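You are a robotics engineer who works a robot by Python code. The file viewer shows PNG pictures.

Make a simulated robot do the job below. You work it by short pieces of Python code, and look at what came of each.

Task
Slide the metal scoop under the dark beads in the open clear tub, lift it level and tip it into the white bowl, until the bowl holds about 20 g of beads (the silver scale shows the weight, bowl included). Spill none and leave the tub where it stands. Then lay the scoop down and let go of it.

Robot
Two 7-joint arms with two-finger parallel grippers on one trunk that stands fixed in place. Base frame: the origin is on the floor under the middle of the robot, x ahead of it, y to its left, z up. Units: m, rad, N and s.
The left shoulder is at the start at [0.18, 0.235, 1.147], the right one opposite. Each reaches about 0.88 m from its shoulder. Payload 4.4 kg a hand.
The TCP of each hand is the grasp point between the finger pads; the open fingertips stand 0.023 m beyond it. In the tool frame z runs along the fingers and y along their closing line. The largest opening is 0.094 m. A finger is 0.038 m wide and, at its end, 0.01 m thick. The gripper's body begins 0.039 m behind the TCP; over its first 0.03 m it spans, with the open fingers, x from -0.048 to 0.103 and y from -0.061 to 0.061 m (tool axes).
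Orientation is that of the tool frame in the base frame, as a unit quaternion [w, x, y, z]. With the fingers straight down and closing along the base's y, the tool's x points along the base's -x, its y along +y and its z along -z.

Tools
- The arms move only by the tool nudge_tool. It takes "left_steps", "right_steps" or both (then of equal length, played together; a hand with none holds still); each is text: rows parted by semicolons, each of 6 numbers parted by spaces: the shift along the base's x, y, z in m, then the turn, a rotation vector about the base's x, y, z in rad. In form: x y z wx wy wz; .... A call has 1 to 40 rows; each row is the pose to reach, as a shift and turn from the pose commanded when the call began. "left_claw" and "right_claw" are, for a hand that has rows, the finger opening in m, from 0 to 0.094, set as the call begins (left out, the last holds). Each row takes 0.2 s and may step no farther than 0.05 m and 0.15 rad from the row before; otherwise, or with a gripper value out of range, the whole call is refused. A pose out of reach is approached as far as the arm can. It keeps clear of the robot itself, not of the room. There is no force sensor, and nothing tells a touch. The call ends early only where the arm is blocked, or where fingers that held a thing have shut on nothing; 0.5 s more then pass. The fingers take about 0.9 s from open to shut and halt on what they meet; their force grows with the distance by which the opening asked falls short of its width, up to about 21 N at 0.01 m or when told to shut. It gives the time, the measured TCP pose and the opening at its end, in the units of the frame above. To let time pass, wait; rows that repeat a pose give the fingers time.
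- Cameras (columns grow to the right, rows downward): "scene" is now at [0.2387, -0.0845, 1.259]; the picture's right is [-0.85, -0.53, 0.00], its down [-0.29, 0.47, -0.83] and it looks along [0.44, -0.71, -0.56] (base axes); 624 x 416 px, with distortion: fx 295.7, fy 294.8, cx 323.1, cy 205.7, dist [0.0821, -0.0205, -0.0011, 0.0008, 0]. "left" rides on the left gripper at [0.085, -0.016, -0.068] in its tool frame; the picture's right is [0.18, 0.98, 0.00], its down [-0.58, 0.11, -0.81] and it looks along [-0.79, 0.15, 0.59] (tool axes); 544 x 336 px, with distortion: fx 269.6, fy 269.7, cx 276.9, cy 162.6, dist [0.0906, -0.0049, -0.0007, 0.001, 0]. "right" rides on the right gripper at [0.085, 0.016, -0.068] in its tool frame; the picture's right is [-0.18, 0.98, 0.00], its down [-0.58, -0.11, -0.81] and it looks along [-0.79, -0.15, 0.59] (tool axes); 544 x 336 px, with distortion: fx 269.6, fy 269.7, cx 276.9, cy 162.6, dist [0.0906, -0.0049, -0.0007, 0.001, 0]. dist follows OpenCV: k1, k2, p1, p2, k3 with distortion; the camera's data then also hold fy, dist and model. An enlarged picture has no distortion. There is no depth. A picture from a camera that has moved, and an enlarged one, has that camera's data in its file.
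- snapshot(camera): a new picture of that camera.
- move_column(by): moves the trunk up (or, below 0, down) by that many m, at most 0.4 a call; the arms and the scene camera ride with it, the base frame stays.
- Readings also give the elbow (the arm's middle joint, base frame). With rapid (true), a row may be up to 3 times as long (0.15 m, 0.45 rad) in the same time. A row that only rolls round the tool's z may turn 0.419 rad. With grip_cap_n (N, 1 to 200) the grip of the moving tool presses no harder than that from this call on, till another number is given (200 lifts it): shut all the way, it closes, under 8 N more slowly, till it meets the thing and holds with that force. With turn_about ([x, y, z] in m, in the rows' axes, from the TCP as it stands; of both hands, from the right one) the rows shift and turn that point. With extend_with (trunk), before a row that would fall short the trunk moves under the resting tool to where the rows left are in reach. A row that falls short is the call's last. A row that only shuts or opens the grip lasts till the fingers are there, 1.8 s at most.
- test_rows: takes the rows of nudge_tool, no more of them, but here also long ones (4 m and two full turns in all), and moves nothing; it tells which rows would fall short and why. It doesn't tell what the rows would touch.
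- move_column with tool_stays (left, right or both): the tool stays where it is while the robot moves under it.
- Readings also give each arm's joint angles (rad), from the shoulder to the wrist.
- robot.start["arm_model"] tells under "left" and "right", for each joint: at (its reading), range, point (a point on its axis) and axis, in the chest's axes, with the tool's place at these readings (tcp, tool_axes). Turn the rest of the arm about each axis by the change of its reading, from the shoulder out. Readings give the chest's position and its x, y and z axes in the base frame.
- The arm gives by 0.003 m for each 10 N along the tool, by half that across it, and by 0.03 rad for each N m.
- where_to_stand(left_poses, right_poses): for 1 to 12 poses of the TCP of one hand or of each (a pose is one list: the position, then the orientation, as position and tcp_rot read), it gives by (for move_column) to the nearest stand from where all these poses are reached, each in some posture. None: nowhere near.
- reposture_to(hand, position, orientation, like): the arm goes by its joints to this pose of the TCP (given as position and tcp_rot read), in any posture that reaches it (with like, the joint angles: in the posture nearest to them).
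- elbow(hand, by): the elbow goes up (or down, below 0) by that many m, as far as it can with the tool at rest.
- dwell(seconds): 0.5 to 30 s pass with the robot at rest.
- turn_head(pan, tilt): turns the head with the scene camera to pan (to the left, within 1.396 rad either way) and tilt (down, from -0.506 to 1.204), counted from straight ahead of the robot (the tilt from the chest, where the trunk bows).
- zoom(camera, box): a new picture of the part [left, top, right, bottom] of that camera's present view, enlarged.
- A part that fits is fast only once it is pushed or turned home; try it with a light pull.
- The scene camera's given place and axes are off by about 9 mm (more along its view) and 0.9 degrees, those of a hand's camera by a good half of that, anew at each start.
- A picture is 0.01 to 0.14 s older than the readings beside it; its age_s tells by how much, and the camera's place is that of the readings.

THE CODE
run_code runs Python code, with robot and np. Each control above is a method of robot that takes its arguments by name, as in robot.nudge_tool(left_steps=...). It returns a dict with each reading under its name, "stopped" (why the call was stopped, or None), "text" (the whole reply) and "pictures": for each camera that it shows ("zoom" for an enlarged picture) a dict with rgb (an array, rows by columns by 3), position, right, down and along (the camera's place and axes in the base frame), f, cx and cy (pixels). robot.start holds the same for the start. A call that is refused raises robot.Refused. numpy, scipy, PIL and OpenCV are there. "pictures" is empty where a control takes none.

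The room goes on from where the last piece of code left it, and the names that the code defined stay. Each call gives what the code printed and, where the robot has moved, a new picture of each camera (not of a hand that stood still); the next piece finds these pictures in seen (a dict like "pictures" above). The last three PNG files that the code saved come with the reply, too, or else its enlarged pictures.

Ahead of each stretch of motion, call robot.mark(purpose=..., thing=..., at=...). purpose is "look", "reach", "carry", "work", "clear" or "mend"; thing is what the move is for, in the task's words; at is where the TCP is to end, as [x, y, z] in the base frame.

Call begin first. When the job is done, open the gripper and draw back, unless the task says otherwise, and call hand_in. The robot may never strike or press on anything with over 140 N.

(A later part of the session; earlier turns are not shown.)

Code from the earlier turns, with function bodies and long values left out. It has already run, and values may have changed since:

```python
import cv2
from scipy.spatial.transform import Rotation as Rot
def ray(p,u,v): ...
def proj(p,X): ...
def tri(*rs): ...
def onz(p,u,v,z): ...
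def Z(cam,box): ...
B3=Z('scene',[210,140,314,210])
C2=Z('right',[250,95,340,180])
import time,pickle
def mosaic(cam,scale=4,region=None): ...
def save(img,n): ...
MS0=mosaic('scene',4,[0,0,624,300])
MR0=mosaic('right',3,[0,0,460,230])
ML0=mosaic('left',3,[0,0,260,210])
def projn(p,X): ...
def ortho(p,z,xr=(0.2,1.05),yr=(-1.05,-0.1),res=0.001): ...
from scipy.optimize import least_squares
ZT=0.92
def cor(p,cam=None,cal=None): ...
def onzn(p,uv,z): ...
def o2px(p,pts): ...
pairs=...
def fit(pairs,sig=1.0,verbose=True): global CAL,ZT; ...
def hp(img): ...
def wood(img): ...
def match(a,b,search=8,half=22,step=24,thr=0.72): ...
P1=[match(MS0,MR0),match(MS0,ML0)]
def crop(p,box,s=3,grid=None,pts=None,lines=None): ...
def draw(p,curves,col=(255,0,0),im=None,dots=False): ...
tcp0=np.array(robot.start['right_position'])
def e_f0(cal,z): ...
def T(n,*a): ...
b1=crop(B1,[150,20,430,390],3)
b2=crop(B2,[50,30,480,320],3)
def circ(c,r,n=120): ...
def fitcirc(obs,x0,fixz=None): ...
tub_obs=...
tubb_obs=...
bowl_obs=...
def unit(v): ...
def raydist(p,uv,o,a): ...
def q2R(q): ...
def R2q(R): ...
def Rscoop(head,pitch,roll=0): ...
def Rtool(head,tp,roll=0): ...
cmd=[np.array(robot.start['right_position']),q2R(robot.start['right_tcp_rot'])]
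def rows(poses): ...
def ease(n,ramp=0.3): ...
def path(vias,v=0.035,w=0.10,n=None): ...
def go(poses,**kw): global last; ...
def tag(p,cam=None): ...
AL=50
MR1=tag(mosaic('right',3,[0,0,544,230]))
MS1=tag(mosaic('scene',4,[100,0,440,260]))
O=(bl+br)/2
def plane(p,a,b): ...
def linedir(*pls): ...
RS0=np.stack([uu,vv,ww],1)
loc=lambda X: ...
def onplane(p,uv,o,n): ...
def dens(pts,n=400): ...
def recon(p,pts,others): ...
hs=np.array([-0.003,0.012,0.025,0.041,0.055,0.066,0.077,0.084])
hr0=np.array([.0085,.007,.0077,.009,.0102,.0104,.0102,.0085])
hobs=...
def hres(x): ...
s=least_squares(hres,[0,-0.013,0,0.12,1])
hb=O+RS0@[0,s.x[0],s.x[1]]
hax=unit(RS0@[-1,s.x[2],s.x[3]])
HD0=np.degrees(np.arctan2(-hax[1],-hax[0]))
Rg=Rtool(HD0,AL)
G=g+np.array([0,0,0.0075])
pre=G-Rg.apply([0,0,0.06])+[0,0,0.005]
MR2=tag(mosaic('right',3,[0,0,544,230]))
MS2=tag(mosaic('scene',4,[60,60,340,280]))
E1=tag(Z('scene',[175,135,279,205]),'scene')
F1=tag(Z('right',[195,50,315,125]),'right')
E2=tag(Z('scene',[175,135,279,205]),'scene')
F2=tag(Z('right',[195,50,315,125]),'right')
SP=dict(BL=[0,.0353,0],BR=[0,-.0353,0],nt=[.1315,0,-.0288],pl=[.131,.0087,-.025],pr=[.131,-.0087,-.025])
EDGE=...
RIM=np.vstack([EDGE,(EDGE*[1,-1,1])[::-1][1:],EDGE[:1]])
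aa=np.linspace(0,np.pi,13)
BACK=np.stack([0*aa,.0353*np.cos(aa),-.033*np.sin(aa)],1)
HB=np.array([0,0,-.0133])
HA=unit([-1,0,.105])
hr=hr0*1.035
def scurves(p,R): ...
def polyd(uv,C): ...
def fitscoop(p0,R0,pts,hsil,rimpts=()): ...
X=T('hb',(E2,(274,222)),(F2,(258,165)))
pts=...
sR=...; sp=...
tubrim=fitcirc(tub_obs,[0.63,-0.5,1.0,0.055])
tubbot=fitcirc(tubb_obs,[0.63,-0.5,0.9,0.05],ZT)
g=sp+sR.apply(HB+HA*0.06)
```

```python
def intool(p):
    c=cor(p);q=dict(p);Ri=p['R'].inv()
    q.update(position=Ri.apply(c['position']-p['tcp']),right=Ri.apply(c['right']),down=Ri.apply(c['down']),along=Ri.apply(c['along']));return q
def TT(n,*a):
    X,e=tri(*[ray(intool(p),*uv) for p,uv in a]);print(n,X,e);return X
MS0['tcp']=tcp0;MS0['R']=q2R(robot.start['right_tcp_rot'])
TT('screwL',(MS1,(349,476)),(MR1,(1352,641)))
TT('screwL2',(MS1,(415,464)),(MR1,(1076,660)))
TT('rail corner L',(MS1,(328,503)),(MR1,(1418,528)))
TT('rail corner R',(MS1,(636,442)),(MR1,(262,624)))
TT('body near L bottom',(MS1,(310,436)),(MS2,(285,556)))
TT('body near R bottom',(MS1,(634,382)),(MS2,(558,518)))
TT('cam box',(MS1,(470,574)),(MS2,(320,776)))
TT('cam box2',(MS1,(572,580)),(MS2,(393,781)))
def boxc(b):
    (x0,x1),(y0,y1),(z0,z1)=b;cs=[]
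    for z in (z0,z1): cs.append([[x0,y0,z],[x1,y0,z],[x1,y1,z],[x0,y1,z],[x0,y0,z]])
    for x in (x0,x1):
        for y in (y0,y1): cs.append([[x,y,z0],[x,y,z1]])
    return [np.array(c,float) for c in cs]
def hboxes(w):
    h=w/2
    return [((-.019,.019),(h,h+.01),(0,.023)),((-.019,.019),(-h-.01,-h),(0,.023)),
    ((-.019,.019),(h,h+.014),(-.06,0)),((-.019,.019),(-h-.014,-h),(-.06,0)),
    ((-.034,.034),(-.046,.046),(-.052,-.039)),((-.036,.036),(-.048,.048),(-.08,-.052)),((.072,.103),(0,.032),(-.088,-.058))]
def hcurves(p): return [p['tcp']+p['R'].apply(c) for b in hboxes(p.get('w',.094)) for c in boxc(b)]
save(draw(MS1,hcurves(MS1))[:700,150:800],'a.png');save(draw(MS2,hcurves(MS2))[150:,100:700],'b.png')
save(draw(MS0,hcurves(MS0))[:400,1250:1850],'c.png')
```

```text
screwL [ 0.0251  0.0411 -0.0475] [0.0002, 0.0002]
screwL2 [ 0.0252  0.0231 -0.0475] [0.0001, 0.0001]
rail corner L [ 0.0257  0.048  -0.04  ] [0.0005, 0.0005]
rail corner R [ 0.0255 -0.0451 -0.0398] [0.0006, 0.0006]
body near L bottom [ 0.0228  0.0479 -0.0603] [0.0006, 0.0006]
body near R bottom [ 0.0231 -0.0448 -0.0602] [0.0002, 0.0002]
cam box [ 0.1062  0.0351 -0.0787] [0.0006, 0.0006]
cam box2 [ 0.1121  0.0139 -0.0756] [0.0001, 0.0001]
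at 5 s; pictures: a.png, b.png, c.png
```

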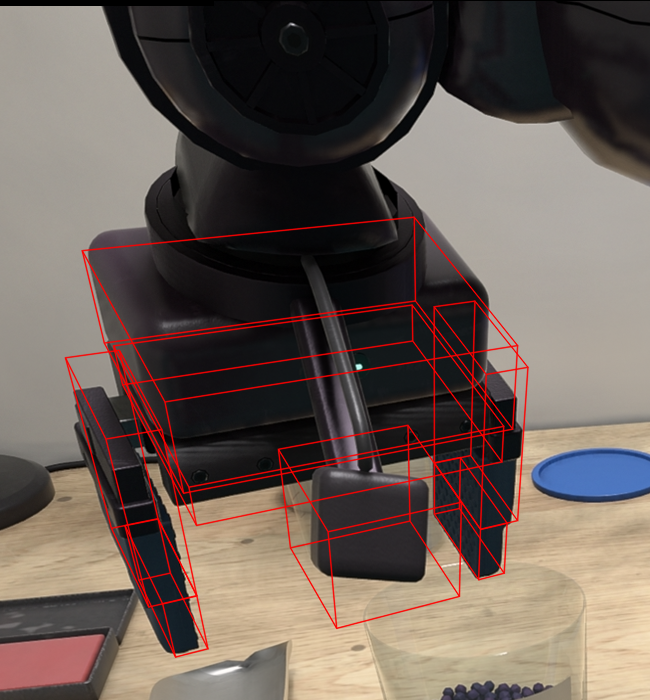

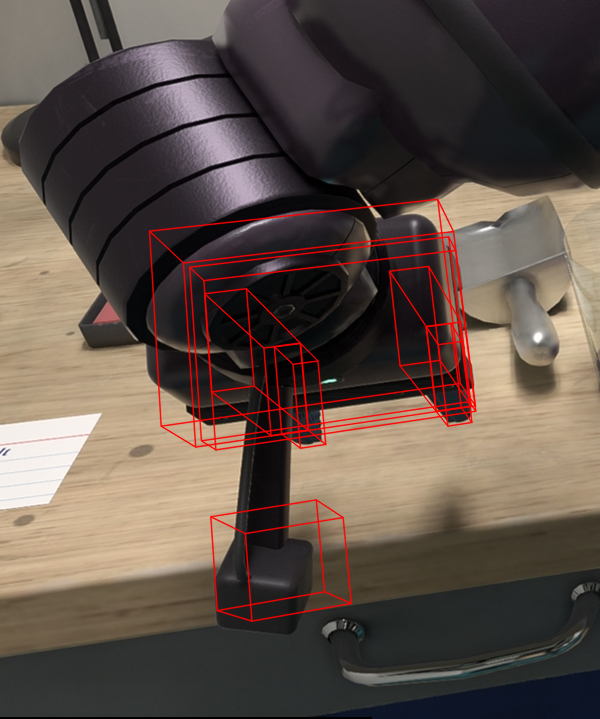

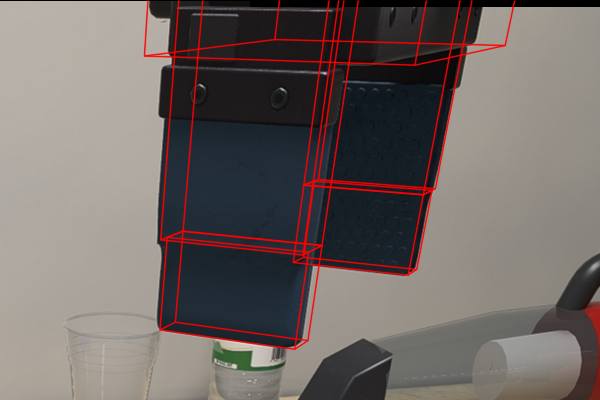

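```python
def hboxes(w):
    h=w/2
    return [((-.019,.019),(h,h+.01),(0,.023)),((-.019,.019),(-h-.01,-h),(0,.023)),
    ((-.019,.019),(h,h+.014),(-.056,0)),((-.019,.019),(-h-.014,-h),(-.056,0)),
    ((-.026,.026),(-.047,.047),(-.056,-.039)),((-.048,.026),(-.048,.048),(-.088,-.056)),((.078,.113),(0,.036),(-.097,-.057)),
    ((.026,.10),(-.005,.028),(-.105,-.075)),((-.04,.04),(-.04,.04),(-.11,-.088))]
free=[[(MS1,(575,703)),(MR1,(661,137)),(MR2,(356,368))],[(MS1,(585,750)),(MR1,(659,68)),(MR2,(339,243))],
[(MS1,(720,678)),(MR1,(427,139)),(MR0,(823,348))],[(MS1,(722,723)),(MR1,(434,70)),(MR0,(823,317))],
[(MS0,(415,793.5)),(MR0,(1114,514.5)),(MR2,(1448,38))]]
def e_free(cal,z):
    r=[]
    for ob in free:
        cs=[cor(p,cal=cal) for p,_ in ob];X,_=tri(*[ray(c,*uv) for c,(_,uv) in zip(cs,ob)])
        for c,(_,uv) in zip(cs,ob): r+=list((projn(c,X)-uv)/1.0)
    return np.array(r)
def e_rail(cal,z):
    def it(p):
        c=cor(p,cal=cal);q=dict(p);Ri=p['R'].inv()
        q.update(position=Ri.apply(c['position']-p['tcp']),right=Ri.apply(c['right']),down=Ri.apply(c['down']),along=Ri.apply(c['along']));return q
    a,b=it(MS1),it(MR1)
    L,_=tri(ray(a,328,503),ray(b,1418,528));R_,_=tri(ray(a,636,442),ray(b,262,624))
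    S,_=tri(ray(a,349,476),ray(b,1352,641))
    return np.r_[(L[1]+R_[1])/2/0.0004,((L[2]+R_[2])/2+0.039)/0.0008,(projn(a,S)-[349,476])/2]
extra=[e_f0,e_free,e_rail]
fit(P1+pairs,1.5)
tub_obs.append((MR1,[(398,250),(728,268),(595,347),(550,181),(690,215),(690,320)]))
tubrim=fitcirc(tub_obs,[0.63,-0.5,1.0,0.055]);tubbot=fitcirc(tubb_obs,[0.63,-0.5,0.9,0.05],ZT);bowlrim=fitcirc(bowl_obs,[0.48,-0.68,1.0,0.075])
hsil=[(E2,[(260,260),(266,296),(310,250),(326,281)]),(F2,[(140,81),(185,99),(225,121),(150,201),(205,197)])]
sp,sR=fitscoop(sp,sR,pts,hsil,[(F2,[(190,283),(250,295),(300,262),(340,234)]),(E2,[(330,122),(315,81),(285,91)])])
save(draw(MR2,[circ(tubrim,tubrim[3]),circ(tubbot,tubbot[3])]+hcurves(MR2)[:24]),'b.png')
def boxpts(b,d=0.003):
    ax=[np.linspace(a,c,int(np.ceil((c-a)/d))+1) for a,c in b]
    Gd=np.stack(np.meshgrid(*ax,indexing='ij'),-1);m=np.ones(Gd.shape[:3],bool);m[1:-1,1:-1,1:-1]=False
    return Gd[m]
def handpts(w): return np.vstack([boxpts(b) for b in hboxes(w)])
tubc=(tubrim[:2]+tubbot[:2])/2
def tubclear(X):
    r=np.linalg.norm(X[:,:2]-tubc,axis=1)-np.interp(X[:,2],[ZT,tubrim[2]],[0.0505,0.055]);h=X[:,2]-tubrim[2]
    return np.where((r>0)&(h>0),np.hypot(r,h),np.maximum(r,h)).min()
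HP=handpts(0.034)
HD1=sR.as_euler('ZYX',degrees=True)[0]
for t in (0.05,0.06):
  g=sp+sR.apply(HB+HA*t)
  for al in (60,70,80,90,96):
    out=[]
    for ph in (0,12,20,25,30,35,40):
        R=Rtool(HD1,al,-ph)
        X=R.apply(HP);zt=R.apply([0,0,1])
        back=(ZT+0.002-(g[2]+X[:,2].min()))/(-zt[2])
        back=max(back,0.008)
        out.append('%d: bk %.1f cl %.1f'%(ph,back*1e3,tubclear(X+g-zt*back)*1e3))
    print(t,al,' | '.join(out))
```

```text
{'scene': array([-0.0075,  0.0005,  0.0131, -0.0278, -0.0012,  0.0006]), 'right': array([-0.0033,  0.0032,  0.0028, -0.0054, -0.0018, -0.0055]), 'left': array([-0.001 ,  0.0039, -0.0036, -0.0041, -0.003 , -0.0037])} 0.9000338783325145
[0.25, 0.18, 0.6, 0.27, 0.48, 0.22, 0.24, 0.46, 0.89, 0.53, 1.56, 0.94, 0.84]
sd [0.0007 0.0007 0.0009 0.0011 0.0012 0.0015 0.0007 0.0006 0.0007 0.0011 0.0012 0.0011 0.0019 0.0025 0.0017 0.004  0.0032 0.0036 0.0008]
[ 0.6419 -0.4819  0.9878  0.0544] 0.0028460419654675814
[ 0.6441 -0.4836  0.9     0.0498] 0.0012759278394165532
[ 0.5007 -0.6716  0.9856  0.0749] 0.002262604991337
[ 0.7631 -0.471   0.934 ] [-33.7148  -0.4685 -11.9539] [ 1.8 -1.2 -1.4 -1.2  0.2  0.8 -0.3  0.2  0.5 -0.7  0.5 -0.9  0.  -0.7  0.8  0.3 -0.5 -0.3 -0.1 -0.  -0.   0.7  1.3  0.7  0.5  1.6  0.5  0.7]
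0.05 60 0: bk 8.0 cl -25.9 | 12: bk 12.7 cl -18.2 | 20: bk 16.3 cl -11.3 | 25: bk 18.4 cl -6.3 | 30: bk 20.5 cl -0.7 | 35: bk 22.5 cl 2.2 | 40: bk 24.5 cl 3.2
0.05 70 0: bk 8.0 cl -25.7 | 12: bk 10.3 cl -15.8 | 20: bk 13.6 cl -8.0 | 25: bk 15.6 cl -3.9 | 30: bk 17.5 cl 1.2 | 35: bk 19.4 cl 2.0 | 40: bk 21.2 cl 3.2
0.05 80 0: bk 8.0 cl -20.4 | 12: bk 8.0 cl -12.2 | 20: bk 10.8 cl -5.2 | 25: bk 12.7 cl -0.3 | 30: bk 14.5 cl 0.7 | 35: bk 16.3 cl 1.6 | 40: bk 18.1 cl 2.9
0.05 90 0: bk 8.0 cl -15.2 | 12: bk 8.0 cl -7.1 | 20: bk 8.0 cl -2.3 | 25: bk 9.5 cl -0.8 | 30: bk 11.3 cl -0.2 | 35: bk 13.1 cl 0.9 | 40: bk 14.8 cl 2.3
0.05 96 0: bk 8.0 cl -13.3 | 12: bk 8.0 cl -5.0 | 20: bk 9.6 cl -0.6 | 25: bk 11.5 cl -0.0 | 30: bk 13.3 cl 1.0 | 35: bk 15.0 cl 2.4 | 40: bk 16.8 cl 4.2
0.06 60 0: bk 8.0 cl -25.7 | 12: bk 11.6 cl -17.1 | 20: bk 15.2 cl -9.7 | 25: bk 17.2 cl -4.6 | 30: bk 19.2 cl -2.9 | 35: bk 21.2 cl -2.2 | 40: bk 23.1 cl -1.1
0.06 70 0: bk 8.0 cl -25.0 | 12: bk 9.3 cl -15.8 | 20: bk 12.6 cl -8.0 | 25: bk 14.5 cl -3.9 | 30: bk 16.3 cl -3.3 | 35: bk 18.1 cl -2.5 | 40: bk 19.9 cl -1.2
0.06 80 0: bk 8.0 cl -19.5 | 12: bk 8.0 cl -11.2 | 20: bk 9.8 cl -5.3 | 25: bk 11.6 cl -4.2 | 30: bk 13.4 cl -3.8 | 35: bk 15.1 cl -2.9 | 40: bk 16.8 cl -1.5
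0.06 90 0: bk 8.0 cl -14.3 | 12: bk 8.0 cl -6.7 | 20: bk 8.0 cl -4.8 | 25: bk 8.5 cl -5.0 | 30: bk 10.2 cl -4.4 | 35: bk 11.9 cl -3.4 | 40: bk 13.6 cl -1.9
0.06 96 0: bk 8.0 cl -13.3 | 12: bk 8.0 cl -5.0 | 20: bk 8.6 cl -4.4 | 25: bk 10.4 cl -3.9 | 30: bk 12.2 cl -3.0 | 35: bk 13.9 cl -1.6 | 40: bk 15.6 cl 0.2
at 5 s; pictures: b.png
```

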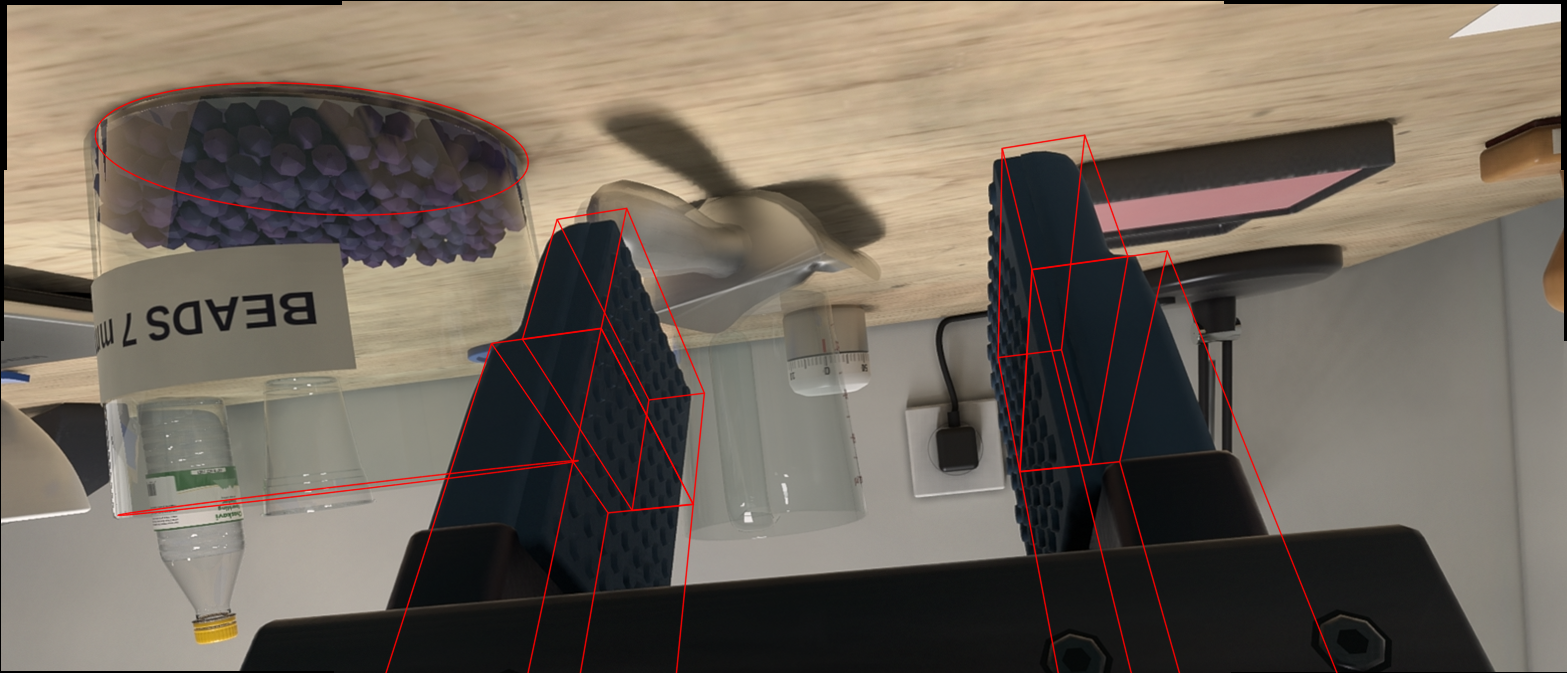

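```python
tubb_obs.append((MR2,[(86,135),(110,118),(170,96),(260,88),(350,93),(430,110),(490,133),(520,160)]))
def sil_res(x):
    # wall silhouettes of the tub (a cone) and its rim, in all views
    r=[]
    for p,uvs in [(MR2,[(85,150),(90,240),(113,510),(527,170),(537,250)]),(MR1,[(436,15),(418,125),(400,230),(708,30),(718,140),(727,250)]),(B3,[(139,150),(162,245),(184,330),(464,130),(464,290)]),(C2,[(141,205),(151,130),(392,205),(366,85)])]:
        for uv in uvs:
            t,d=raydist(p,uv,np.array([x[0],x[1],ZT]),np.array([0,0,1.]));r.append(abs(d)-(x[2]+(x[3]-x[2])*t/(x[4]-ZT)))
    for p,uv in tub_obs:
        r+=list(0.4*(np.linalg.norm(onzn(cor(p),np.array(uv,float),x[4])[:,:2]-x[:2],axis=1)-x[3]))
    return np.array(r)
s=least_squares(sil_res,[.643,-.483,.05,.054,.988]);print(s.x,np.round(s.fun*1e3,1));TUB=s.x.copy()
tubc=TUB[:2]
def tubclear(X):
    r=np.linalg.norm(X[:,:2]-tubc,axis=1)-np.interp(X[:,2],[ZT,TUB[4]],[TUB[2],TUB[3]]);h=X[:,2]-TUB[4]
    return np.where((r>0)&(h>0),np.hypot(r,h),np.maximum(r,h)).min()
def handleclear(X):
    L=sR.inv().apply(X-sp)-HB;t=L@HA;rad=np.linalg.norm(L-np.outer(t,HA),axis=1)-np.interp(t,hs,hr)
    return np.where(t>0.088,np.hypot(np.maximum(rad,0),t-0.088),rad).min()
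piv=sp+sR.apply([0.045,0,-0.02])
HP=handpts(0.094)
for t in (0.052,0.058):
  for al in (50,55,60):
    out=[]
    for dl,ex in ((15,0),(15,5),(14,10),(13,15),(12,20)):
        g=piv+Rot.from_euler('Z',-dl,degrees=True).apply(sp+sR.apply(HB+HA*t)-piv)
        R=Rtool(HD1-dl-ex,al);X=R.apply(HP)+np.r_[g[:2],0.933]
        out.append('%d+%d: tub %.1f hdl %.1f tab %.1f'%(dl,ex,tubclear(X)*1e3,handleclear(X)*1e3,(X[:,2].min()-ZT)*1e3))
    print(t,al,' | '.join(out))
```

```text
[ 0.6422 -0.4815  0.0501  0.0546  0.9878] [-0.3  0.3  0.8  0.  -1.3 -0.3 -0.1  0.3  1.6  1.2  0.4 -0.1  0.5  0.5  1.  -0.1 -0.2 -0.8 -0.8 -1.8 -0.2  0.2 -0.5  0.4 -0.1 -0.2 -0.9  0.7 -0.2  0.  -0.2
  0.2 -0.   0.1 -0.8  0.   0.1  0.2 -0.2  0.8 -1.3]
0.052 50 15+0: tub -7.1 hdl 5.9 tab 3.1 | 15+5: tub -5.7 hdl 3.3 tab 3.1 | 14+10: tub -6.5 hdl 2.6 tab 3.1 | 13+15: tub -7.7 hdl 2.5 tab 3.1 | 12+20: tub -9.5 hdl 2.7 tab 3.1
0.052 55 15+0: tub -7.2 hdl 5.9 tab 3.2 | 15+5: tub -5.9 hdl 3.8 tab 3.2 | 14+10: tub -6.7 hdl 2.8 tab 3.2 | 13+15: tub -7.9 hdl 2.4 tab 3.2 | 12+20: tub -9.6 hdl 2.9 tab 3.2
0.052 60 15+0: tub -7.2 hdl 5.9 tab 3.5 | 15+5: tub -5.9 hdl 4.0 tab 3.5 | 14+10: tub -7.0 hdl 3.2 tab 3.5 | 13+15: tub -8.1 hdl 2.7 tab 3.5 | 12+20: tub -9.7 hdl 2.9 tab 3.5
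0.058 50 15+0: tub -7.0 hdl 5.0 tab 3.1 | 15+5: tub -5.7 hdl 2.8 tab 3.1 | 14+10: tub -7.0 hdl 3.2 tab 3.1 | 13+15: tub -8.8 hdl 3.9 tab 3.1 | 12+20: tub -11.0 hdl 4.8 tab 3.1
0.058 55 15+0: tub -7.0 hdl 5.2 tab 3.2 | 15+5: tub -6.0 hdl 2.7 tab 3.2 | 14+10: tub -7.2 hdl 3.3 tab 3.2 | 13+15: tub -8.9 hdl 3.9 tab 3.2 | 12+20: tub -11.1 hdl 4.6 tab 3.2
0.058 60 15+0: tub -7.1 hdl 5.5 tab 3.5 | 15+5: tub -6.3 hdl 2.9 tab 3.5 | 14+10: tub -7.5 hdl 3.3 tab 3.5 | 13+15: tub -9.0 hdl 3.9 tab 3.5 | 12+20: tub -11.1 hdl 4.6 tab 3.5
at 5 s; pictures: none, as the robot has not moved
```

```python
def troughpts(d=0.002):
    out=[]
    for u in np.arange(0,0.1316,d):
        hw=np.interp(u,[0,.057,.092,.1315],[.0353,.0375,.0385,.0385]);dep=np.interp(u,[0,.11,.122,.1315],[.033,.033,.031,.027])
        vmax=np.interp(u,EDGE[:,0],EDGE[:,1]);wmax=np.interp(u,EDGE[:,0],EDGE[:,2])
        a=np.linspace(-np.pi/2,np.pi/2,61);v=hw*np.sin(a);w=-dep*np.cos(a)
        m=(w<=wmax+1e-4) if u<0.112 else (abs(v)<=vmax)
        out.append(np.stack([np.full(m.sum(),u),v[m],w[m]],1))
    return np.vstack(out)
TP=troughpts()
from scipy.spatial import cKDTree
kd=cKDTree(sp+sR.apply(TP))
def gpose(dl,t,al,z=0.933,lat=0):
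    g=piv+Rot.from_euler('Z',-dl,degrees=True).apply(sp+sR.apply(HB+HA*t)-piv)
    R=Rtool(HD1-dl,al);return np.r_[g[:2],z]+R.apply([0,lat,0]),R
for dl in (16,20):
  p,R=gpose(dl,0.06,50);print('final',dl,p,tubclear(p+R.apply(handpts(0.036))))
  for w in (0.076,0.085,0.094):
    HP=handpts(w)
    for t in (0.028,0.034,0.04):
      out=[]
      for al in (50,60,70,80):
        p,R=gpose(dl,t,al);X=p+R.apply(HP)
        out.append('%d: tub %.1f hdl %.1f tr %.1f'%(al,tubclear(X)*1e3,handleclear(X)*1e3,kd.query(X)[0].min()*1e3))
      print(dl,w,t,' | '.join(out))
```

```text
final 16 [ 0.7327 -0.4179  0.933 ] 0.008549672360125372
16 0.076 0.028 50: tub 3.7 hdl 1.0 tr 8.6 | 60: tub 3.6 hdl 1.5 tr 9.5 | 70: tub 3.6 hdl 1.8 tr 11.0 | 80: tub 4.6 hdl 1.7 tr 13.3
16 0.076 0.034 50: tub 3.6 hdl -0.8 tr 13.3 | 60: tub 3.6 hdl -0.4 tr 14.2 | 70: tub 3.5 hdl -0.1 tr 15.3 | 80: tub 3.7 hdl -0.2 tr 16.0
16 0.076 0.04 50: tub 3.5 hdl -2.6 tr 15.2 | 60: tub 3.5 hdl -2.2 tr 16.2 | 70: tub 3.5 hdl -1.9 tr 17.4 | 80: tub 3.3 hdl -2.0 tr 18.6
16 0.085 0.028 50: tub -0.8 hdl 5.1 tr 8.6 | 60: tub -0.9 hdl 5.7 tr 9.5 | 70: tub -0.9 hdl 6.0 tr 11.5 | 80: tub 0.2 hdl 6.0 tr 14.5
16 0.085 0.034 50: tub -0.9 hdl 3.3 tr 14.5 | 60: tub -0.9 hdl 3.9 tr 15.4 | 70: tub -1.0 hdl 4.1 tr 17.3 | 80: tub -0.8 hdl 4.1 tr 20.2
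16 0.085 0.04 50: tub -1.0 hdl 1.6 tr 19.5 | 60: tub -1.0 hdl 2.1 tr 20.3 | 70: tub -1.0 hdl 2.3 tr 21.5 | 80: tub -1.2 hdl 2.3 tr 22.5
16 0.094 0.028 50: tub -5.3 hdl 7.8 tr 9.3 | 60: tub -5.4 hdl 10.0 tr 10.8 | 70: tub -5.4 hdl 10.2 tr 13.2 | 80: tub -3.8 hdl 10.2 tr 16.5
16 0.094 0.034 50: tub -5.4 hdl 7.5 tr 14.9 | 60: tub -5.4 hdl 8.2 tr 16.3 | 70: tub -5.5 hdl 8.4 tr 18.6 | 80: tub -5.0 hdl 8.4 tr 21.7
16 0.094 0.04 50: tub -5.5 hdl 5.9 tr 20.8 | 60: tub -5.5 hdl 6.4 tr 22.0 | 70: tub -5.5 hdl 6.6 tr 24.2 | 80: tub -5.5 hdl 6.7 tr 26.6
final 20 [ 0.7385 -0.4135  0.933 ] 0.016817669814715774
20 0.076 0.028 50: tub 11.1 hdl -5.8 tr 11.5 | 60: tub 11.1 hdl -5.1 tr 12.3 | 70: tub 11.0 hdl -5.0 tr 13.5 | 80: tub 11.0 hdl -5.1 tr 15.3
20 0.076 0.034 50: tub 11.0 hdl -8.0 tr 15.6 | 60: tub 11.1 hdl -7.3 tr 16.5 | 70: tub 11.1 hdl -7.3 tr 17.9 | 80: tub 10.9 hdl -7.4 tr 18.9
20 0.076 0.04 50: tub 10.9 hdl -10.2 tr 17.9 | 60: tub 11.0 hdl -9.2 tr 18.8 | 70: tub 11.1 hdl -9.4 tr 20.3 | 80: tub 11.0 hdl -9.6 tr 21.2
20 0.085 0.028 50: tub 6.6 hdl -1.7 tr 11.5 | 60: tub 6.6 hdl -1.2 tr 12.3 | 70: tub 6.5 hdl -0.9 tr 13.7 | 80: tub 6.6 hdl -1.0 tr 16.2
20 0.085 0.034 50: tub 6.5 hdl -3.9 tr 17.4 | 60: tub 6.6 hdl -3.4 tr 18.2 | 70: tub 6.6 hdl -3.1 tr 19.5 | 80: tub 6.4 hdl -3.2 tr 21.9
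20 0.085 0.04 50: tub 6.4 hdl -6.0 tr 22.1 | 60: tub 6.5 hdl -5.6 tr 22.9 | 70: tub 6.6 hdl -5.2 tr 24.4 | 80: tub 6.5 hdl -5.4 tr 25.4
20 0.094 0.028 50: tub 2.1 hdl 2.2 tr 11.6 | 60: tub 2.1 hdl 2.9 tr 12.7 | 70: tub 2.0 hdl 3.3 tr 14.7 | 80: tub 2.1 hdl 3.2 tr 17.7
20 0.094 0.034 50: tub 2.0 hdl 0.0 tr 17.5 | 60: tub 2.1 hdl 0.7 tr 18.5 | 70: tub 2.1 hdl 1.0 tr 20.4 | 80: tub 1.9 hdl 1.0 tr 23.2
20 0.094 0.04 50: tub 1.9 hdl -2.0 tr 23.4 | 60: tub 2.0 hdl -1.4 tr 24.4 | 70: tub 2.1 hdl -1.1 tr 26.1 | 80: tub 2.0 hdl -1.1 tr 28.8
at 5 s; pictures: none, as the robot has not moved
```

```python
pI,RI=gpose(16,0.025,50);pG,RG=gpose(16,0.06,50)
above=pI+RI.apply([0,0.004,0])+[0,0,0.045]
print(robot.test_rows(right_steps=rows([(above,RI),(pI,RI),(pG,RG),(pG+[0,0,0.14],RG)]))['text'])
ps=path([(above,RI)],v=0.03)
HP=handpts(0.077)
print([round(tubclear(p+R.apply(HP))*1e3,1) for p,R in ps])
robot.mark(purpose='reach',thing='metal scoop',at=list(pI))
r=go(ps,right_claw=0.077)
MR3=tag(mosaic('right',3,[0,0,544,230]))
MS3=tag(mosaic('scene',4,[110,80,340,260]))
tubcurves=lambda:[circ([TUB[0],TUB[1],z],np.interp(z,[ZT,TUB[4]],TUB[2:4])) for z in (ZT,TUB[4])]
save(draw(MR3,scurves(sp,sR)+tubcurves()),'a.png');save(draw(MS3,scurves(sp,sR)+tubcurves()),'b.png')
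```

```text
every row is in reach
[np.float64(48.5), np.float64(32.8), np.float64(20.4), np.float64(11.5), np.float64(8.4), np.float64(6.9), np.float64(7.4)]
t 7.3 stopped None pos [0.7566, -0.4434, 0.976] err [-0.0011 -0.0011 -0.002 ] [ 0.0028  0.0038 -0.0039] w 0.0766 q [-0.99, 2.463, 1.086, 1.51, 1.178, -1.101, 1.738] elbow [0.3993, -0.4893, 1.2451]
at 7 s; pictures: scene, right, a.png, b.png
```

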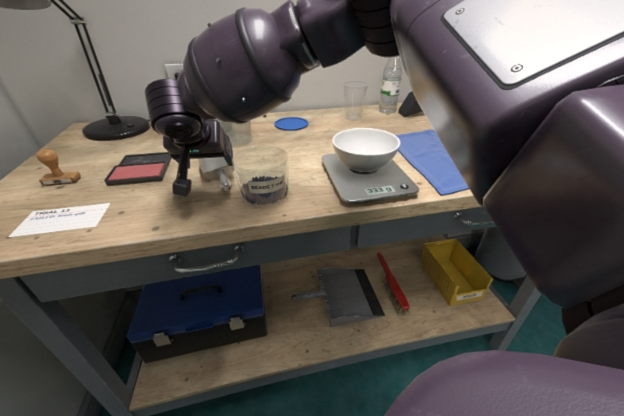

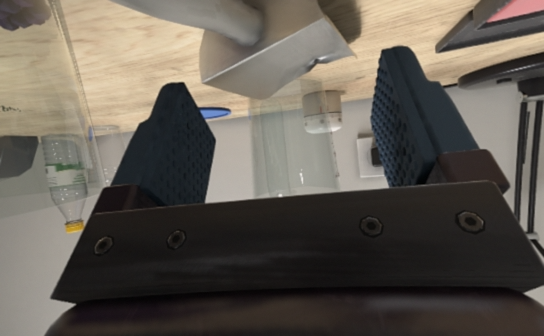

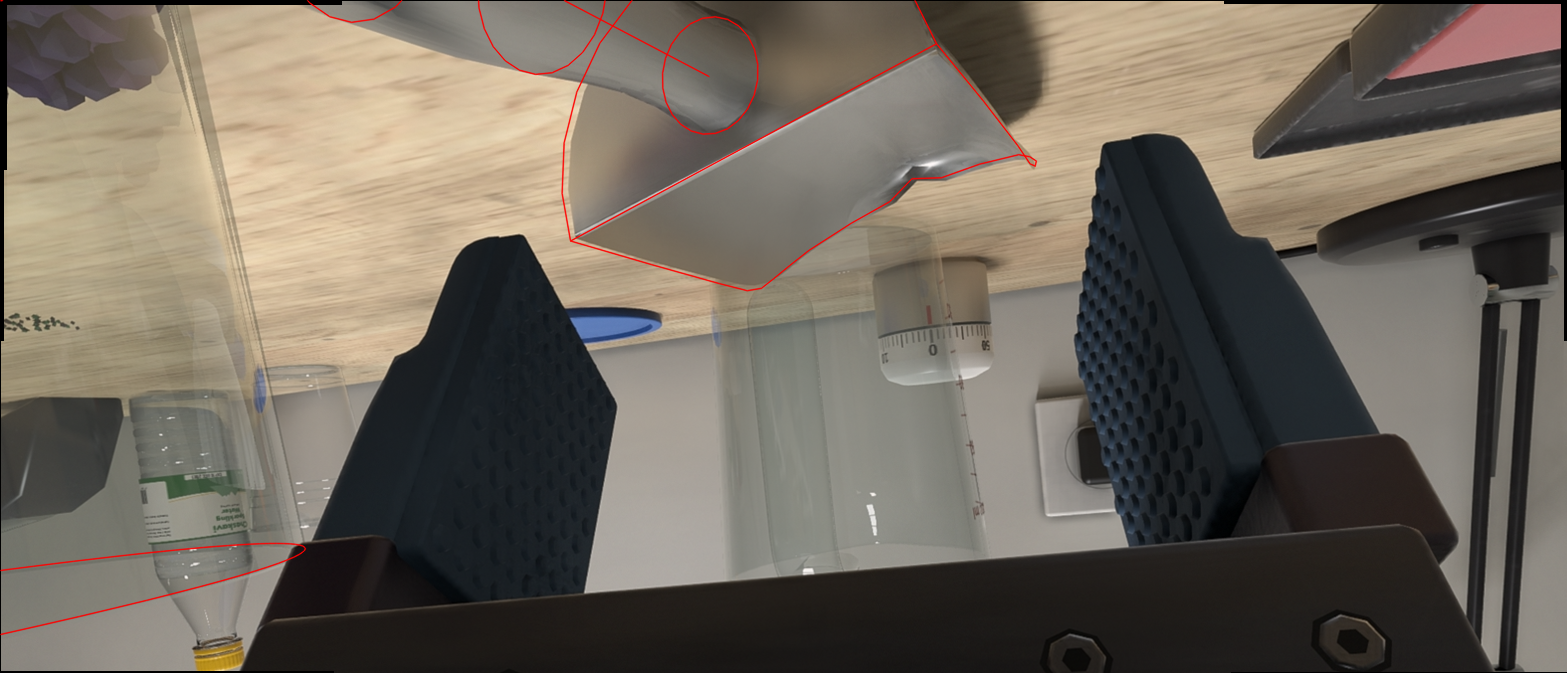

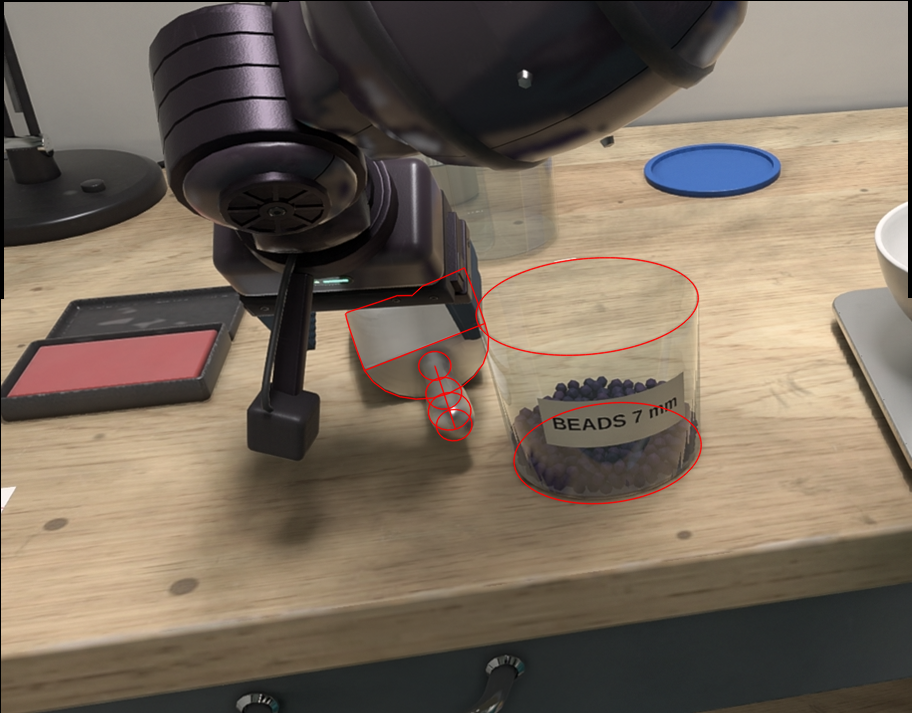

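```python
off=np.array([0.001,0.001,0.002])
r=go(path([(pI+off+RI.apply([0,0.0005,0])+[0,0,0.018],RI),(pI+off,RI)],v=0.011))
Q=tag(robot.snapshot(camera='right')['pictures']['right'],'right')
X=Q['tcp']+Q['R'].apply(handpts(r['right_width']));print(tubclear(X),handleclear(X))
save(cv2.resize(Q['rgb'],None,fx=2,fy=2),'a.png')
if r['stopped'] is None and np.linalg.norm(Q['tcp']-pI)<0.004:
    robot.mark(purpose='reach',thing='metal scoop',at=list(pG))
    r=go([(pI+off,RI)]*4+path([(pG+off,RG)],v=0.011),right_claw=0.034)
    time.sleep(1.0)
    MR4=tag(mosaic('right',3,[100,0,460,230]))
    MS4=tag(mosaic('scene',4,[110,100,310,230]))
    save(MR4['rgb'],'b.png');save(draw(MS4,tubcurves()),'c.png')
```

```text
t 9.0 stopped None pos [0.7547, -0.4435, 0.9359] err [-0.0009  0.0004  0.0009] [ 0.0003  0.0001 -0.0024] w 0.0766 q [-1.019, 2.515, 0.998, 1.494, 1.155, -1.016, 1.826] elbow [0.4128, -0.4789, 1.2365]
0.004356123699754751 0.0018512899133629433
t 11.8 stopped None pos [0.7339, -0.4164, 0.9341] err [ 0.0002  0.0005 -0.0009] [-0.0008  0.0006 -0.0048] w 0.0333 q [-0.986, 2.503, 0.99, 1.613, 1.117, -1.073, 1.922] elbow [0.4111, -0.4769, 1.2411]
at 12 s; pictures: scene, right, a.png, b.png, c.png
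```

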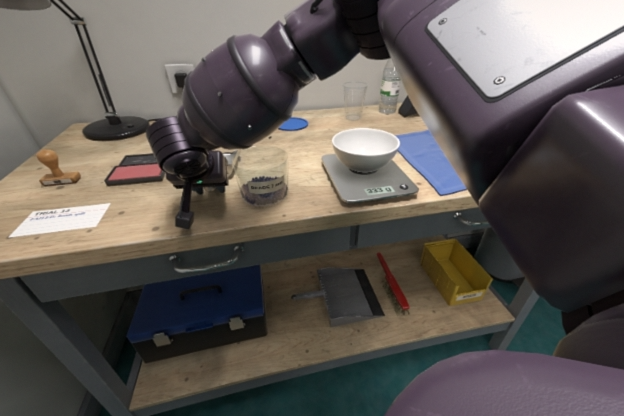

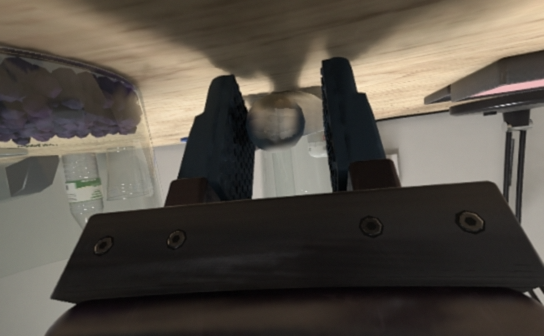

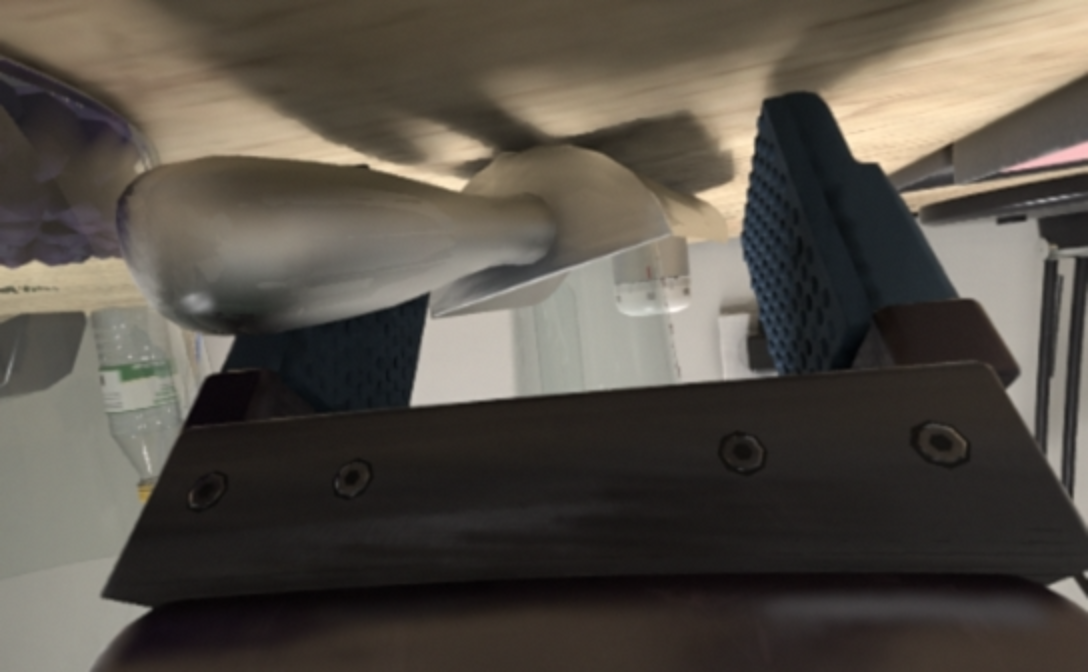

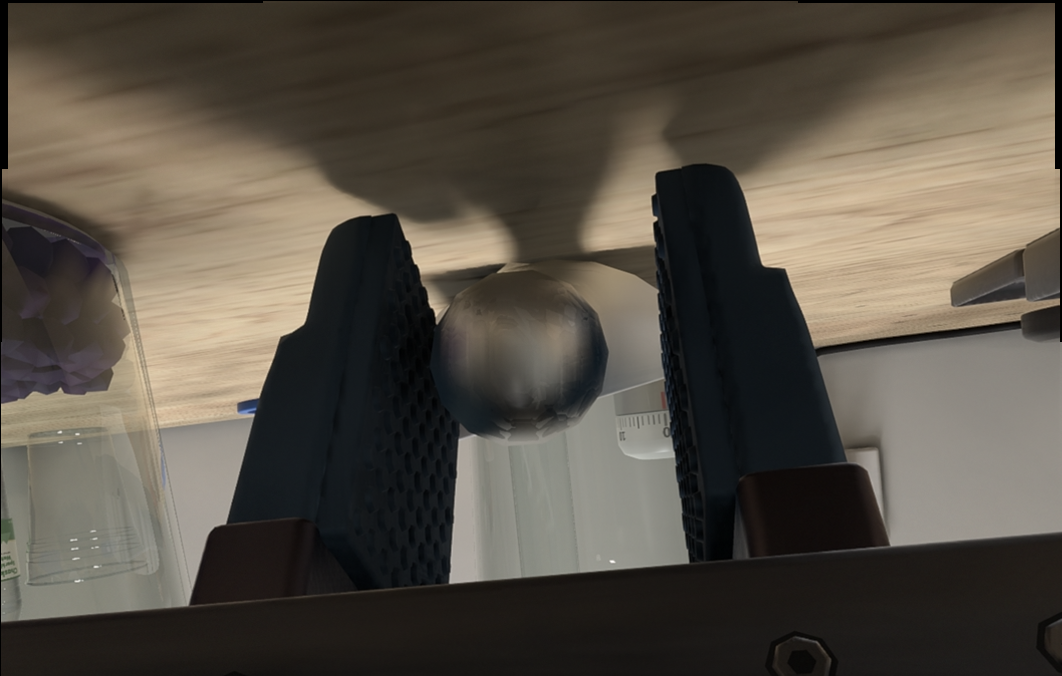

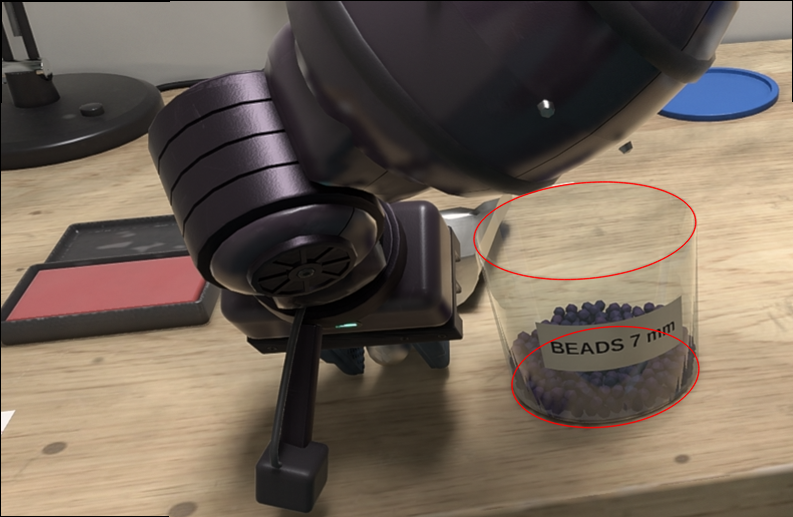

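```python
X=T('handle end',(MS4,(387,346)),(MR4,(520,355)))
print('in tool',MR4['R'].inv().apply(X-MR4['tcp']), Rscoop(HD1-16,0).inv().apply(X-MR4['tcp']))
for d in (13,):
    Rz=Rot.from_euler('Z',-d,degrees=True);sp2=piv+Rz.apply(sp-piv);sR2=Rz*sR
    print('pred end',sp2+sR2.apply(HB+HA*0.079))
G1=tag(Z('scene',[175,135,279,205]),'scene')
save(draw(MR4,scurves(sp2,sR2)),'a.png');g1=crop(G1,[0,0,624,414],2);save(draw(g1,scurves(sp2,sR2)),'b.png')
def tubshift(p,ref=None,box=None):
    # label position against the first picture, in mm along the camera's right and down
    a=cor(B3);b=cor(p);Xl=np.array([0.604,-0.453,0.955])
    gx=np.arange(-0.028,0.028,0.0003);gy=np.arange(-0.014,0.014,0.0003)
    def patch(c,m):
        xs=np.arange(-0.028-m,0.028+m,0.0003);ys=np.arange(-0.011-m,0.011+m,0.0003)
        P=Xl+xs[None,:,None]*a['right']+ys[:,None,None]*a['down'];uv=projn(c,P).astype(np.float32)
        return hp(cv2.remap(c['rgb'],uv[...,0],uv[...,1],cv2.INTER_LINEAR))
    cc=cv2.matchTemplate(patch(b,0.018),patch(a,0),cv2.TM_CCOEFF_NORMED);i,j=np.unravel_index(cc.argmax(),cc.shape)
    return round((j-60)*0.3,1),round((i-60)*0.3,1),round(float(cc.max()),2)
print([tubshift(p) for p in (MS0,MS1,MS2,MS3,MS4)])
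```

```text
handle end [ 0.7263 -0.4114  0.9272] [0.0001, 0.0001]
in tool [ 0.0111 -0.0026 -0.0003] [-0.0087 -0.0026 -0.0069]
pred end [ 0.7158 -0.4074  0.9284]
[(np.float64(0.0), np.float64(0.0), 0.95), (np.float64(-0.3), np.float64(0.0), 0.91), (np.float64(0.0), np.float64(0.0), 0.93), (np.float64(-0.3), np.float64(0.0), 0.91), (np.float64(0.0), np.float64(0.0), 0.91)]
at 12 s; pictures: a.png, b.png
```

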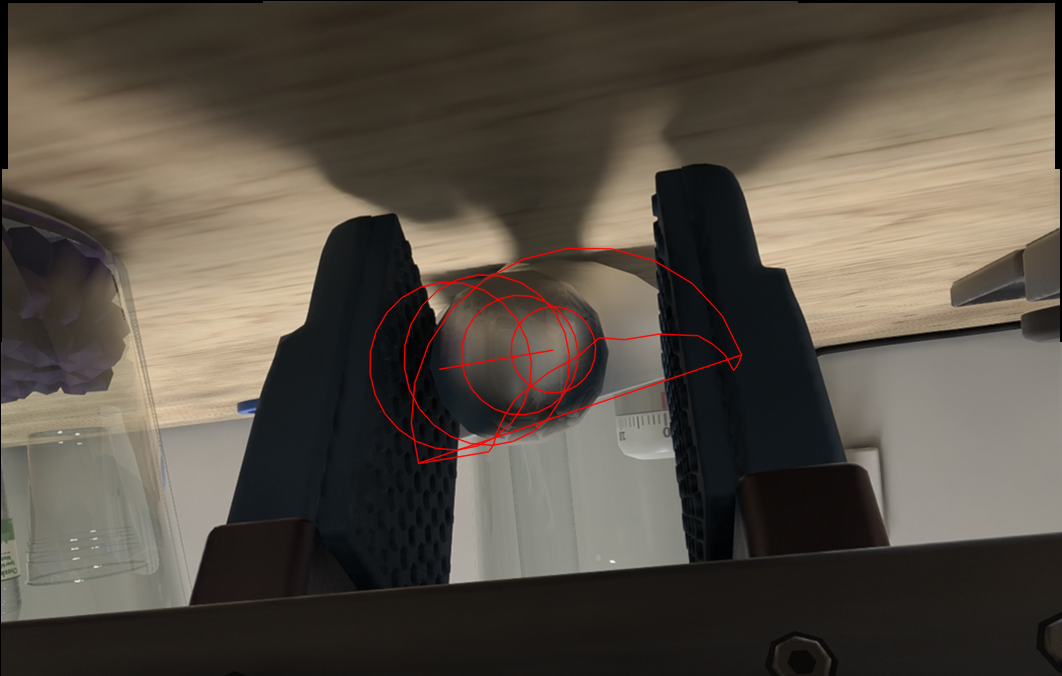

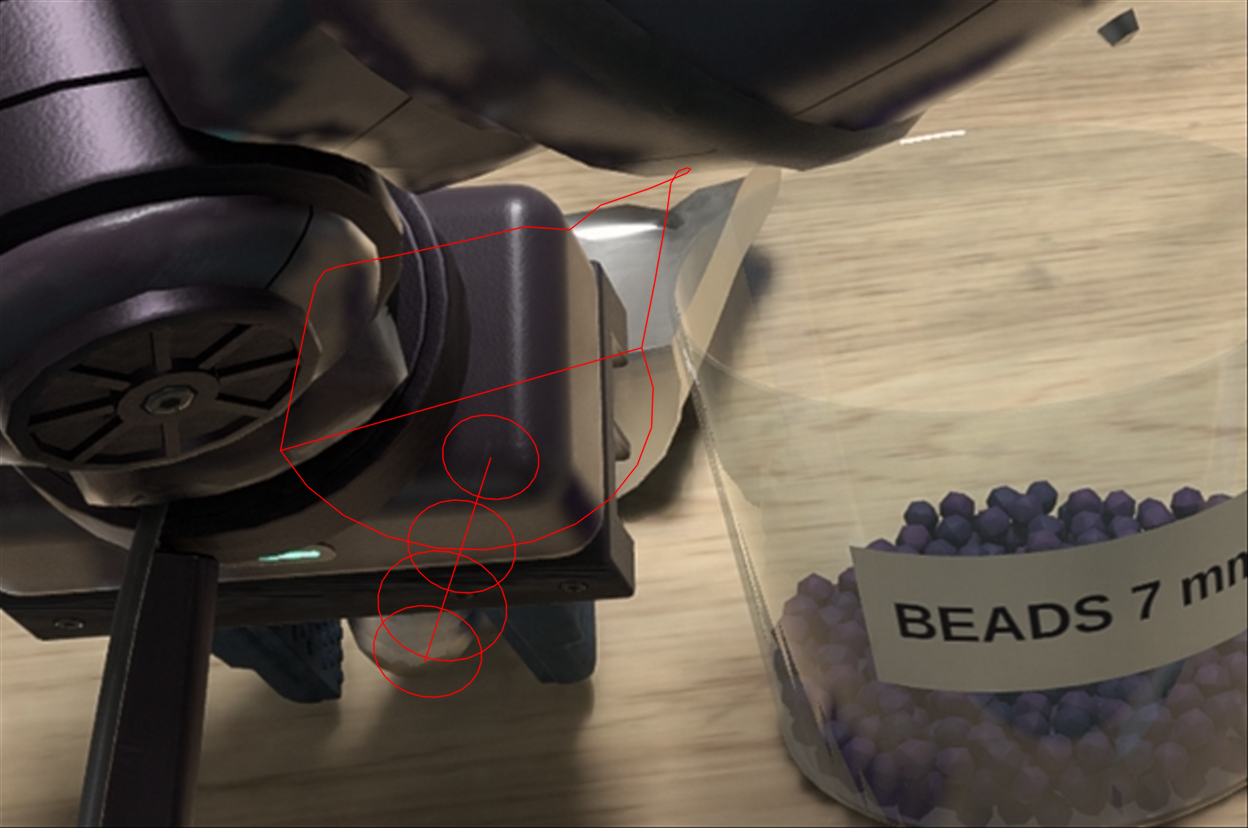

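```python
robot.mark(purpose='reach',thing='metal scoop',at=list(pG))
r=go([(cmd[0],cmd[1])],right_claw=0.0)
tp_,tR_=np.array(r['right_position']),q2R(r['right_tcp_rot'])
GRASP=(tp_.copy(),tR_)
G2=tag(Z('scene',[175,135,279,205]),'scene');g2=crop(G2,[0,0,624,414],2)
MR5=tag(mosaic('right',3,[170,30,400,200]))
sR3=Rscoop(HD1-16.3,-0.5,-12);sp3=tp_+[0,0,-0.0072]-sR3.apply(HB+HA*0.069)
HS=[tR_.inv().apply(sp3-tp_),tR_.inv()*sR3]   # scoop in the tool frame
def spose(p): return p['tcp']+p['R'].apply(HS[0]),p['R']*HS[1]
TIP=np.array([.1315,0,-.0288])
def tool_for(tip,head,pitch,roll=0):
    Rs=Rscoop(head,pitch,roll);Rt=Rs*HS[1].inv()
    return np.array(tip)-Rs.apply(TIP)-Rt.apply(HS[0]),Rt
save(draw(g2,scurves(*spose(g2))),'a.png');save(draw(MR5,scurves(*spose(MR5))),'b.png')
for hd in (15,30,45):
    h=np.array([np.cos(np.radians(hd)),np.sin(np.radians(hd))])
    ps=[(cmd[0]+[0,0,0.13],cmd[1])]
    for c,s,z,pit in [(tubc,0,1.02,60),(tubc,-0.02,0.99,70),(tubc,-0.02,0.905,72),(tubc,0.04,0.905,45),(tubc,0.045,1.0,0),(tubc,0.045,1.04,-10),(bowlrim[:2],0,1.04,-10),(bowlrim[:2],0,0.96,40)]:
        ps.append(tool_for(np.r_[c+s*h,z],hd,pit))
    print(hd,robot.test_rows(right_steps=rows(ps))['text'])
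```

```text
t 12.8 stopped None pos [0.734, -0.4163, 0.9341] err [ 0.0003  0.0006 -0.0009] [-0.0006  0.0026 -0.0033] w 0.0222 q [-0.986, 2.505, 0.99, 1.613, 1.117, -1.075, 1.92] elbow [0.4111, -0.4769, 1.2411]
15 every row is in reach
30 every row is in reach
45 every row is in reach
at 13 s; pictures: scene, right, a.png, b.png
```

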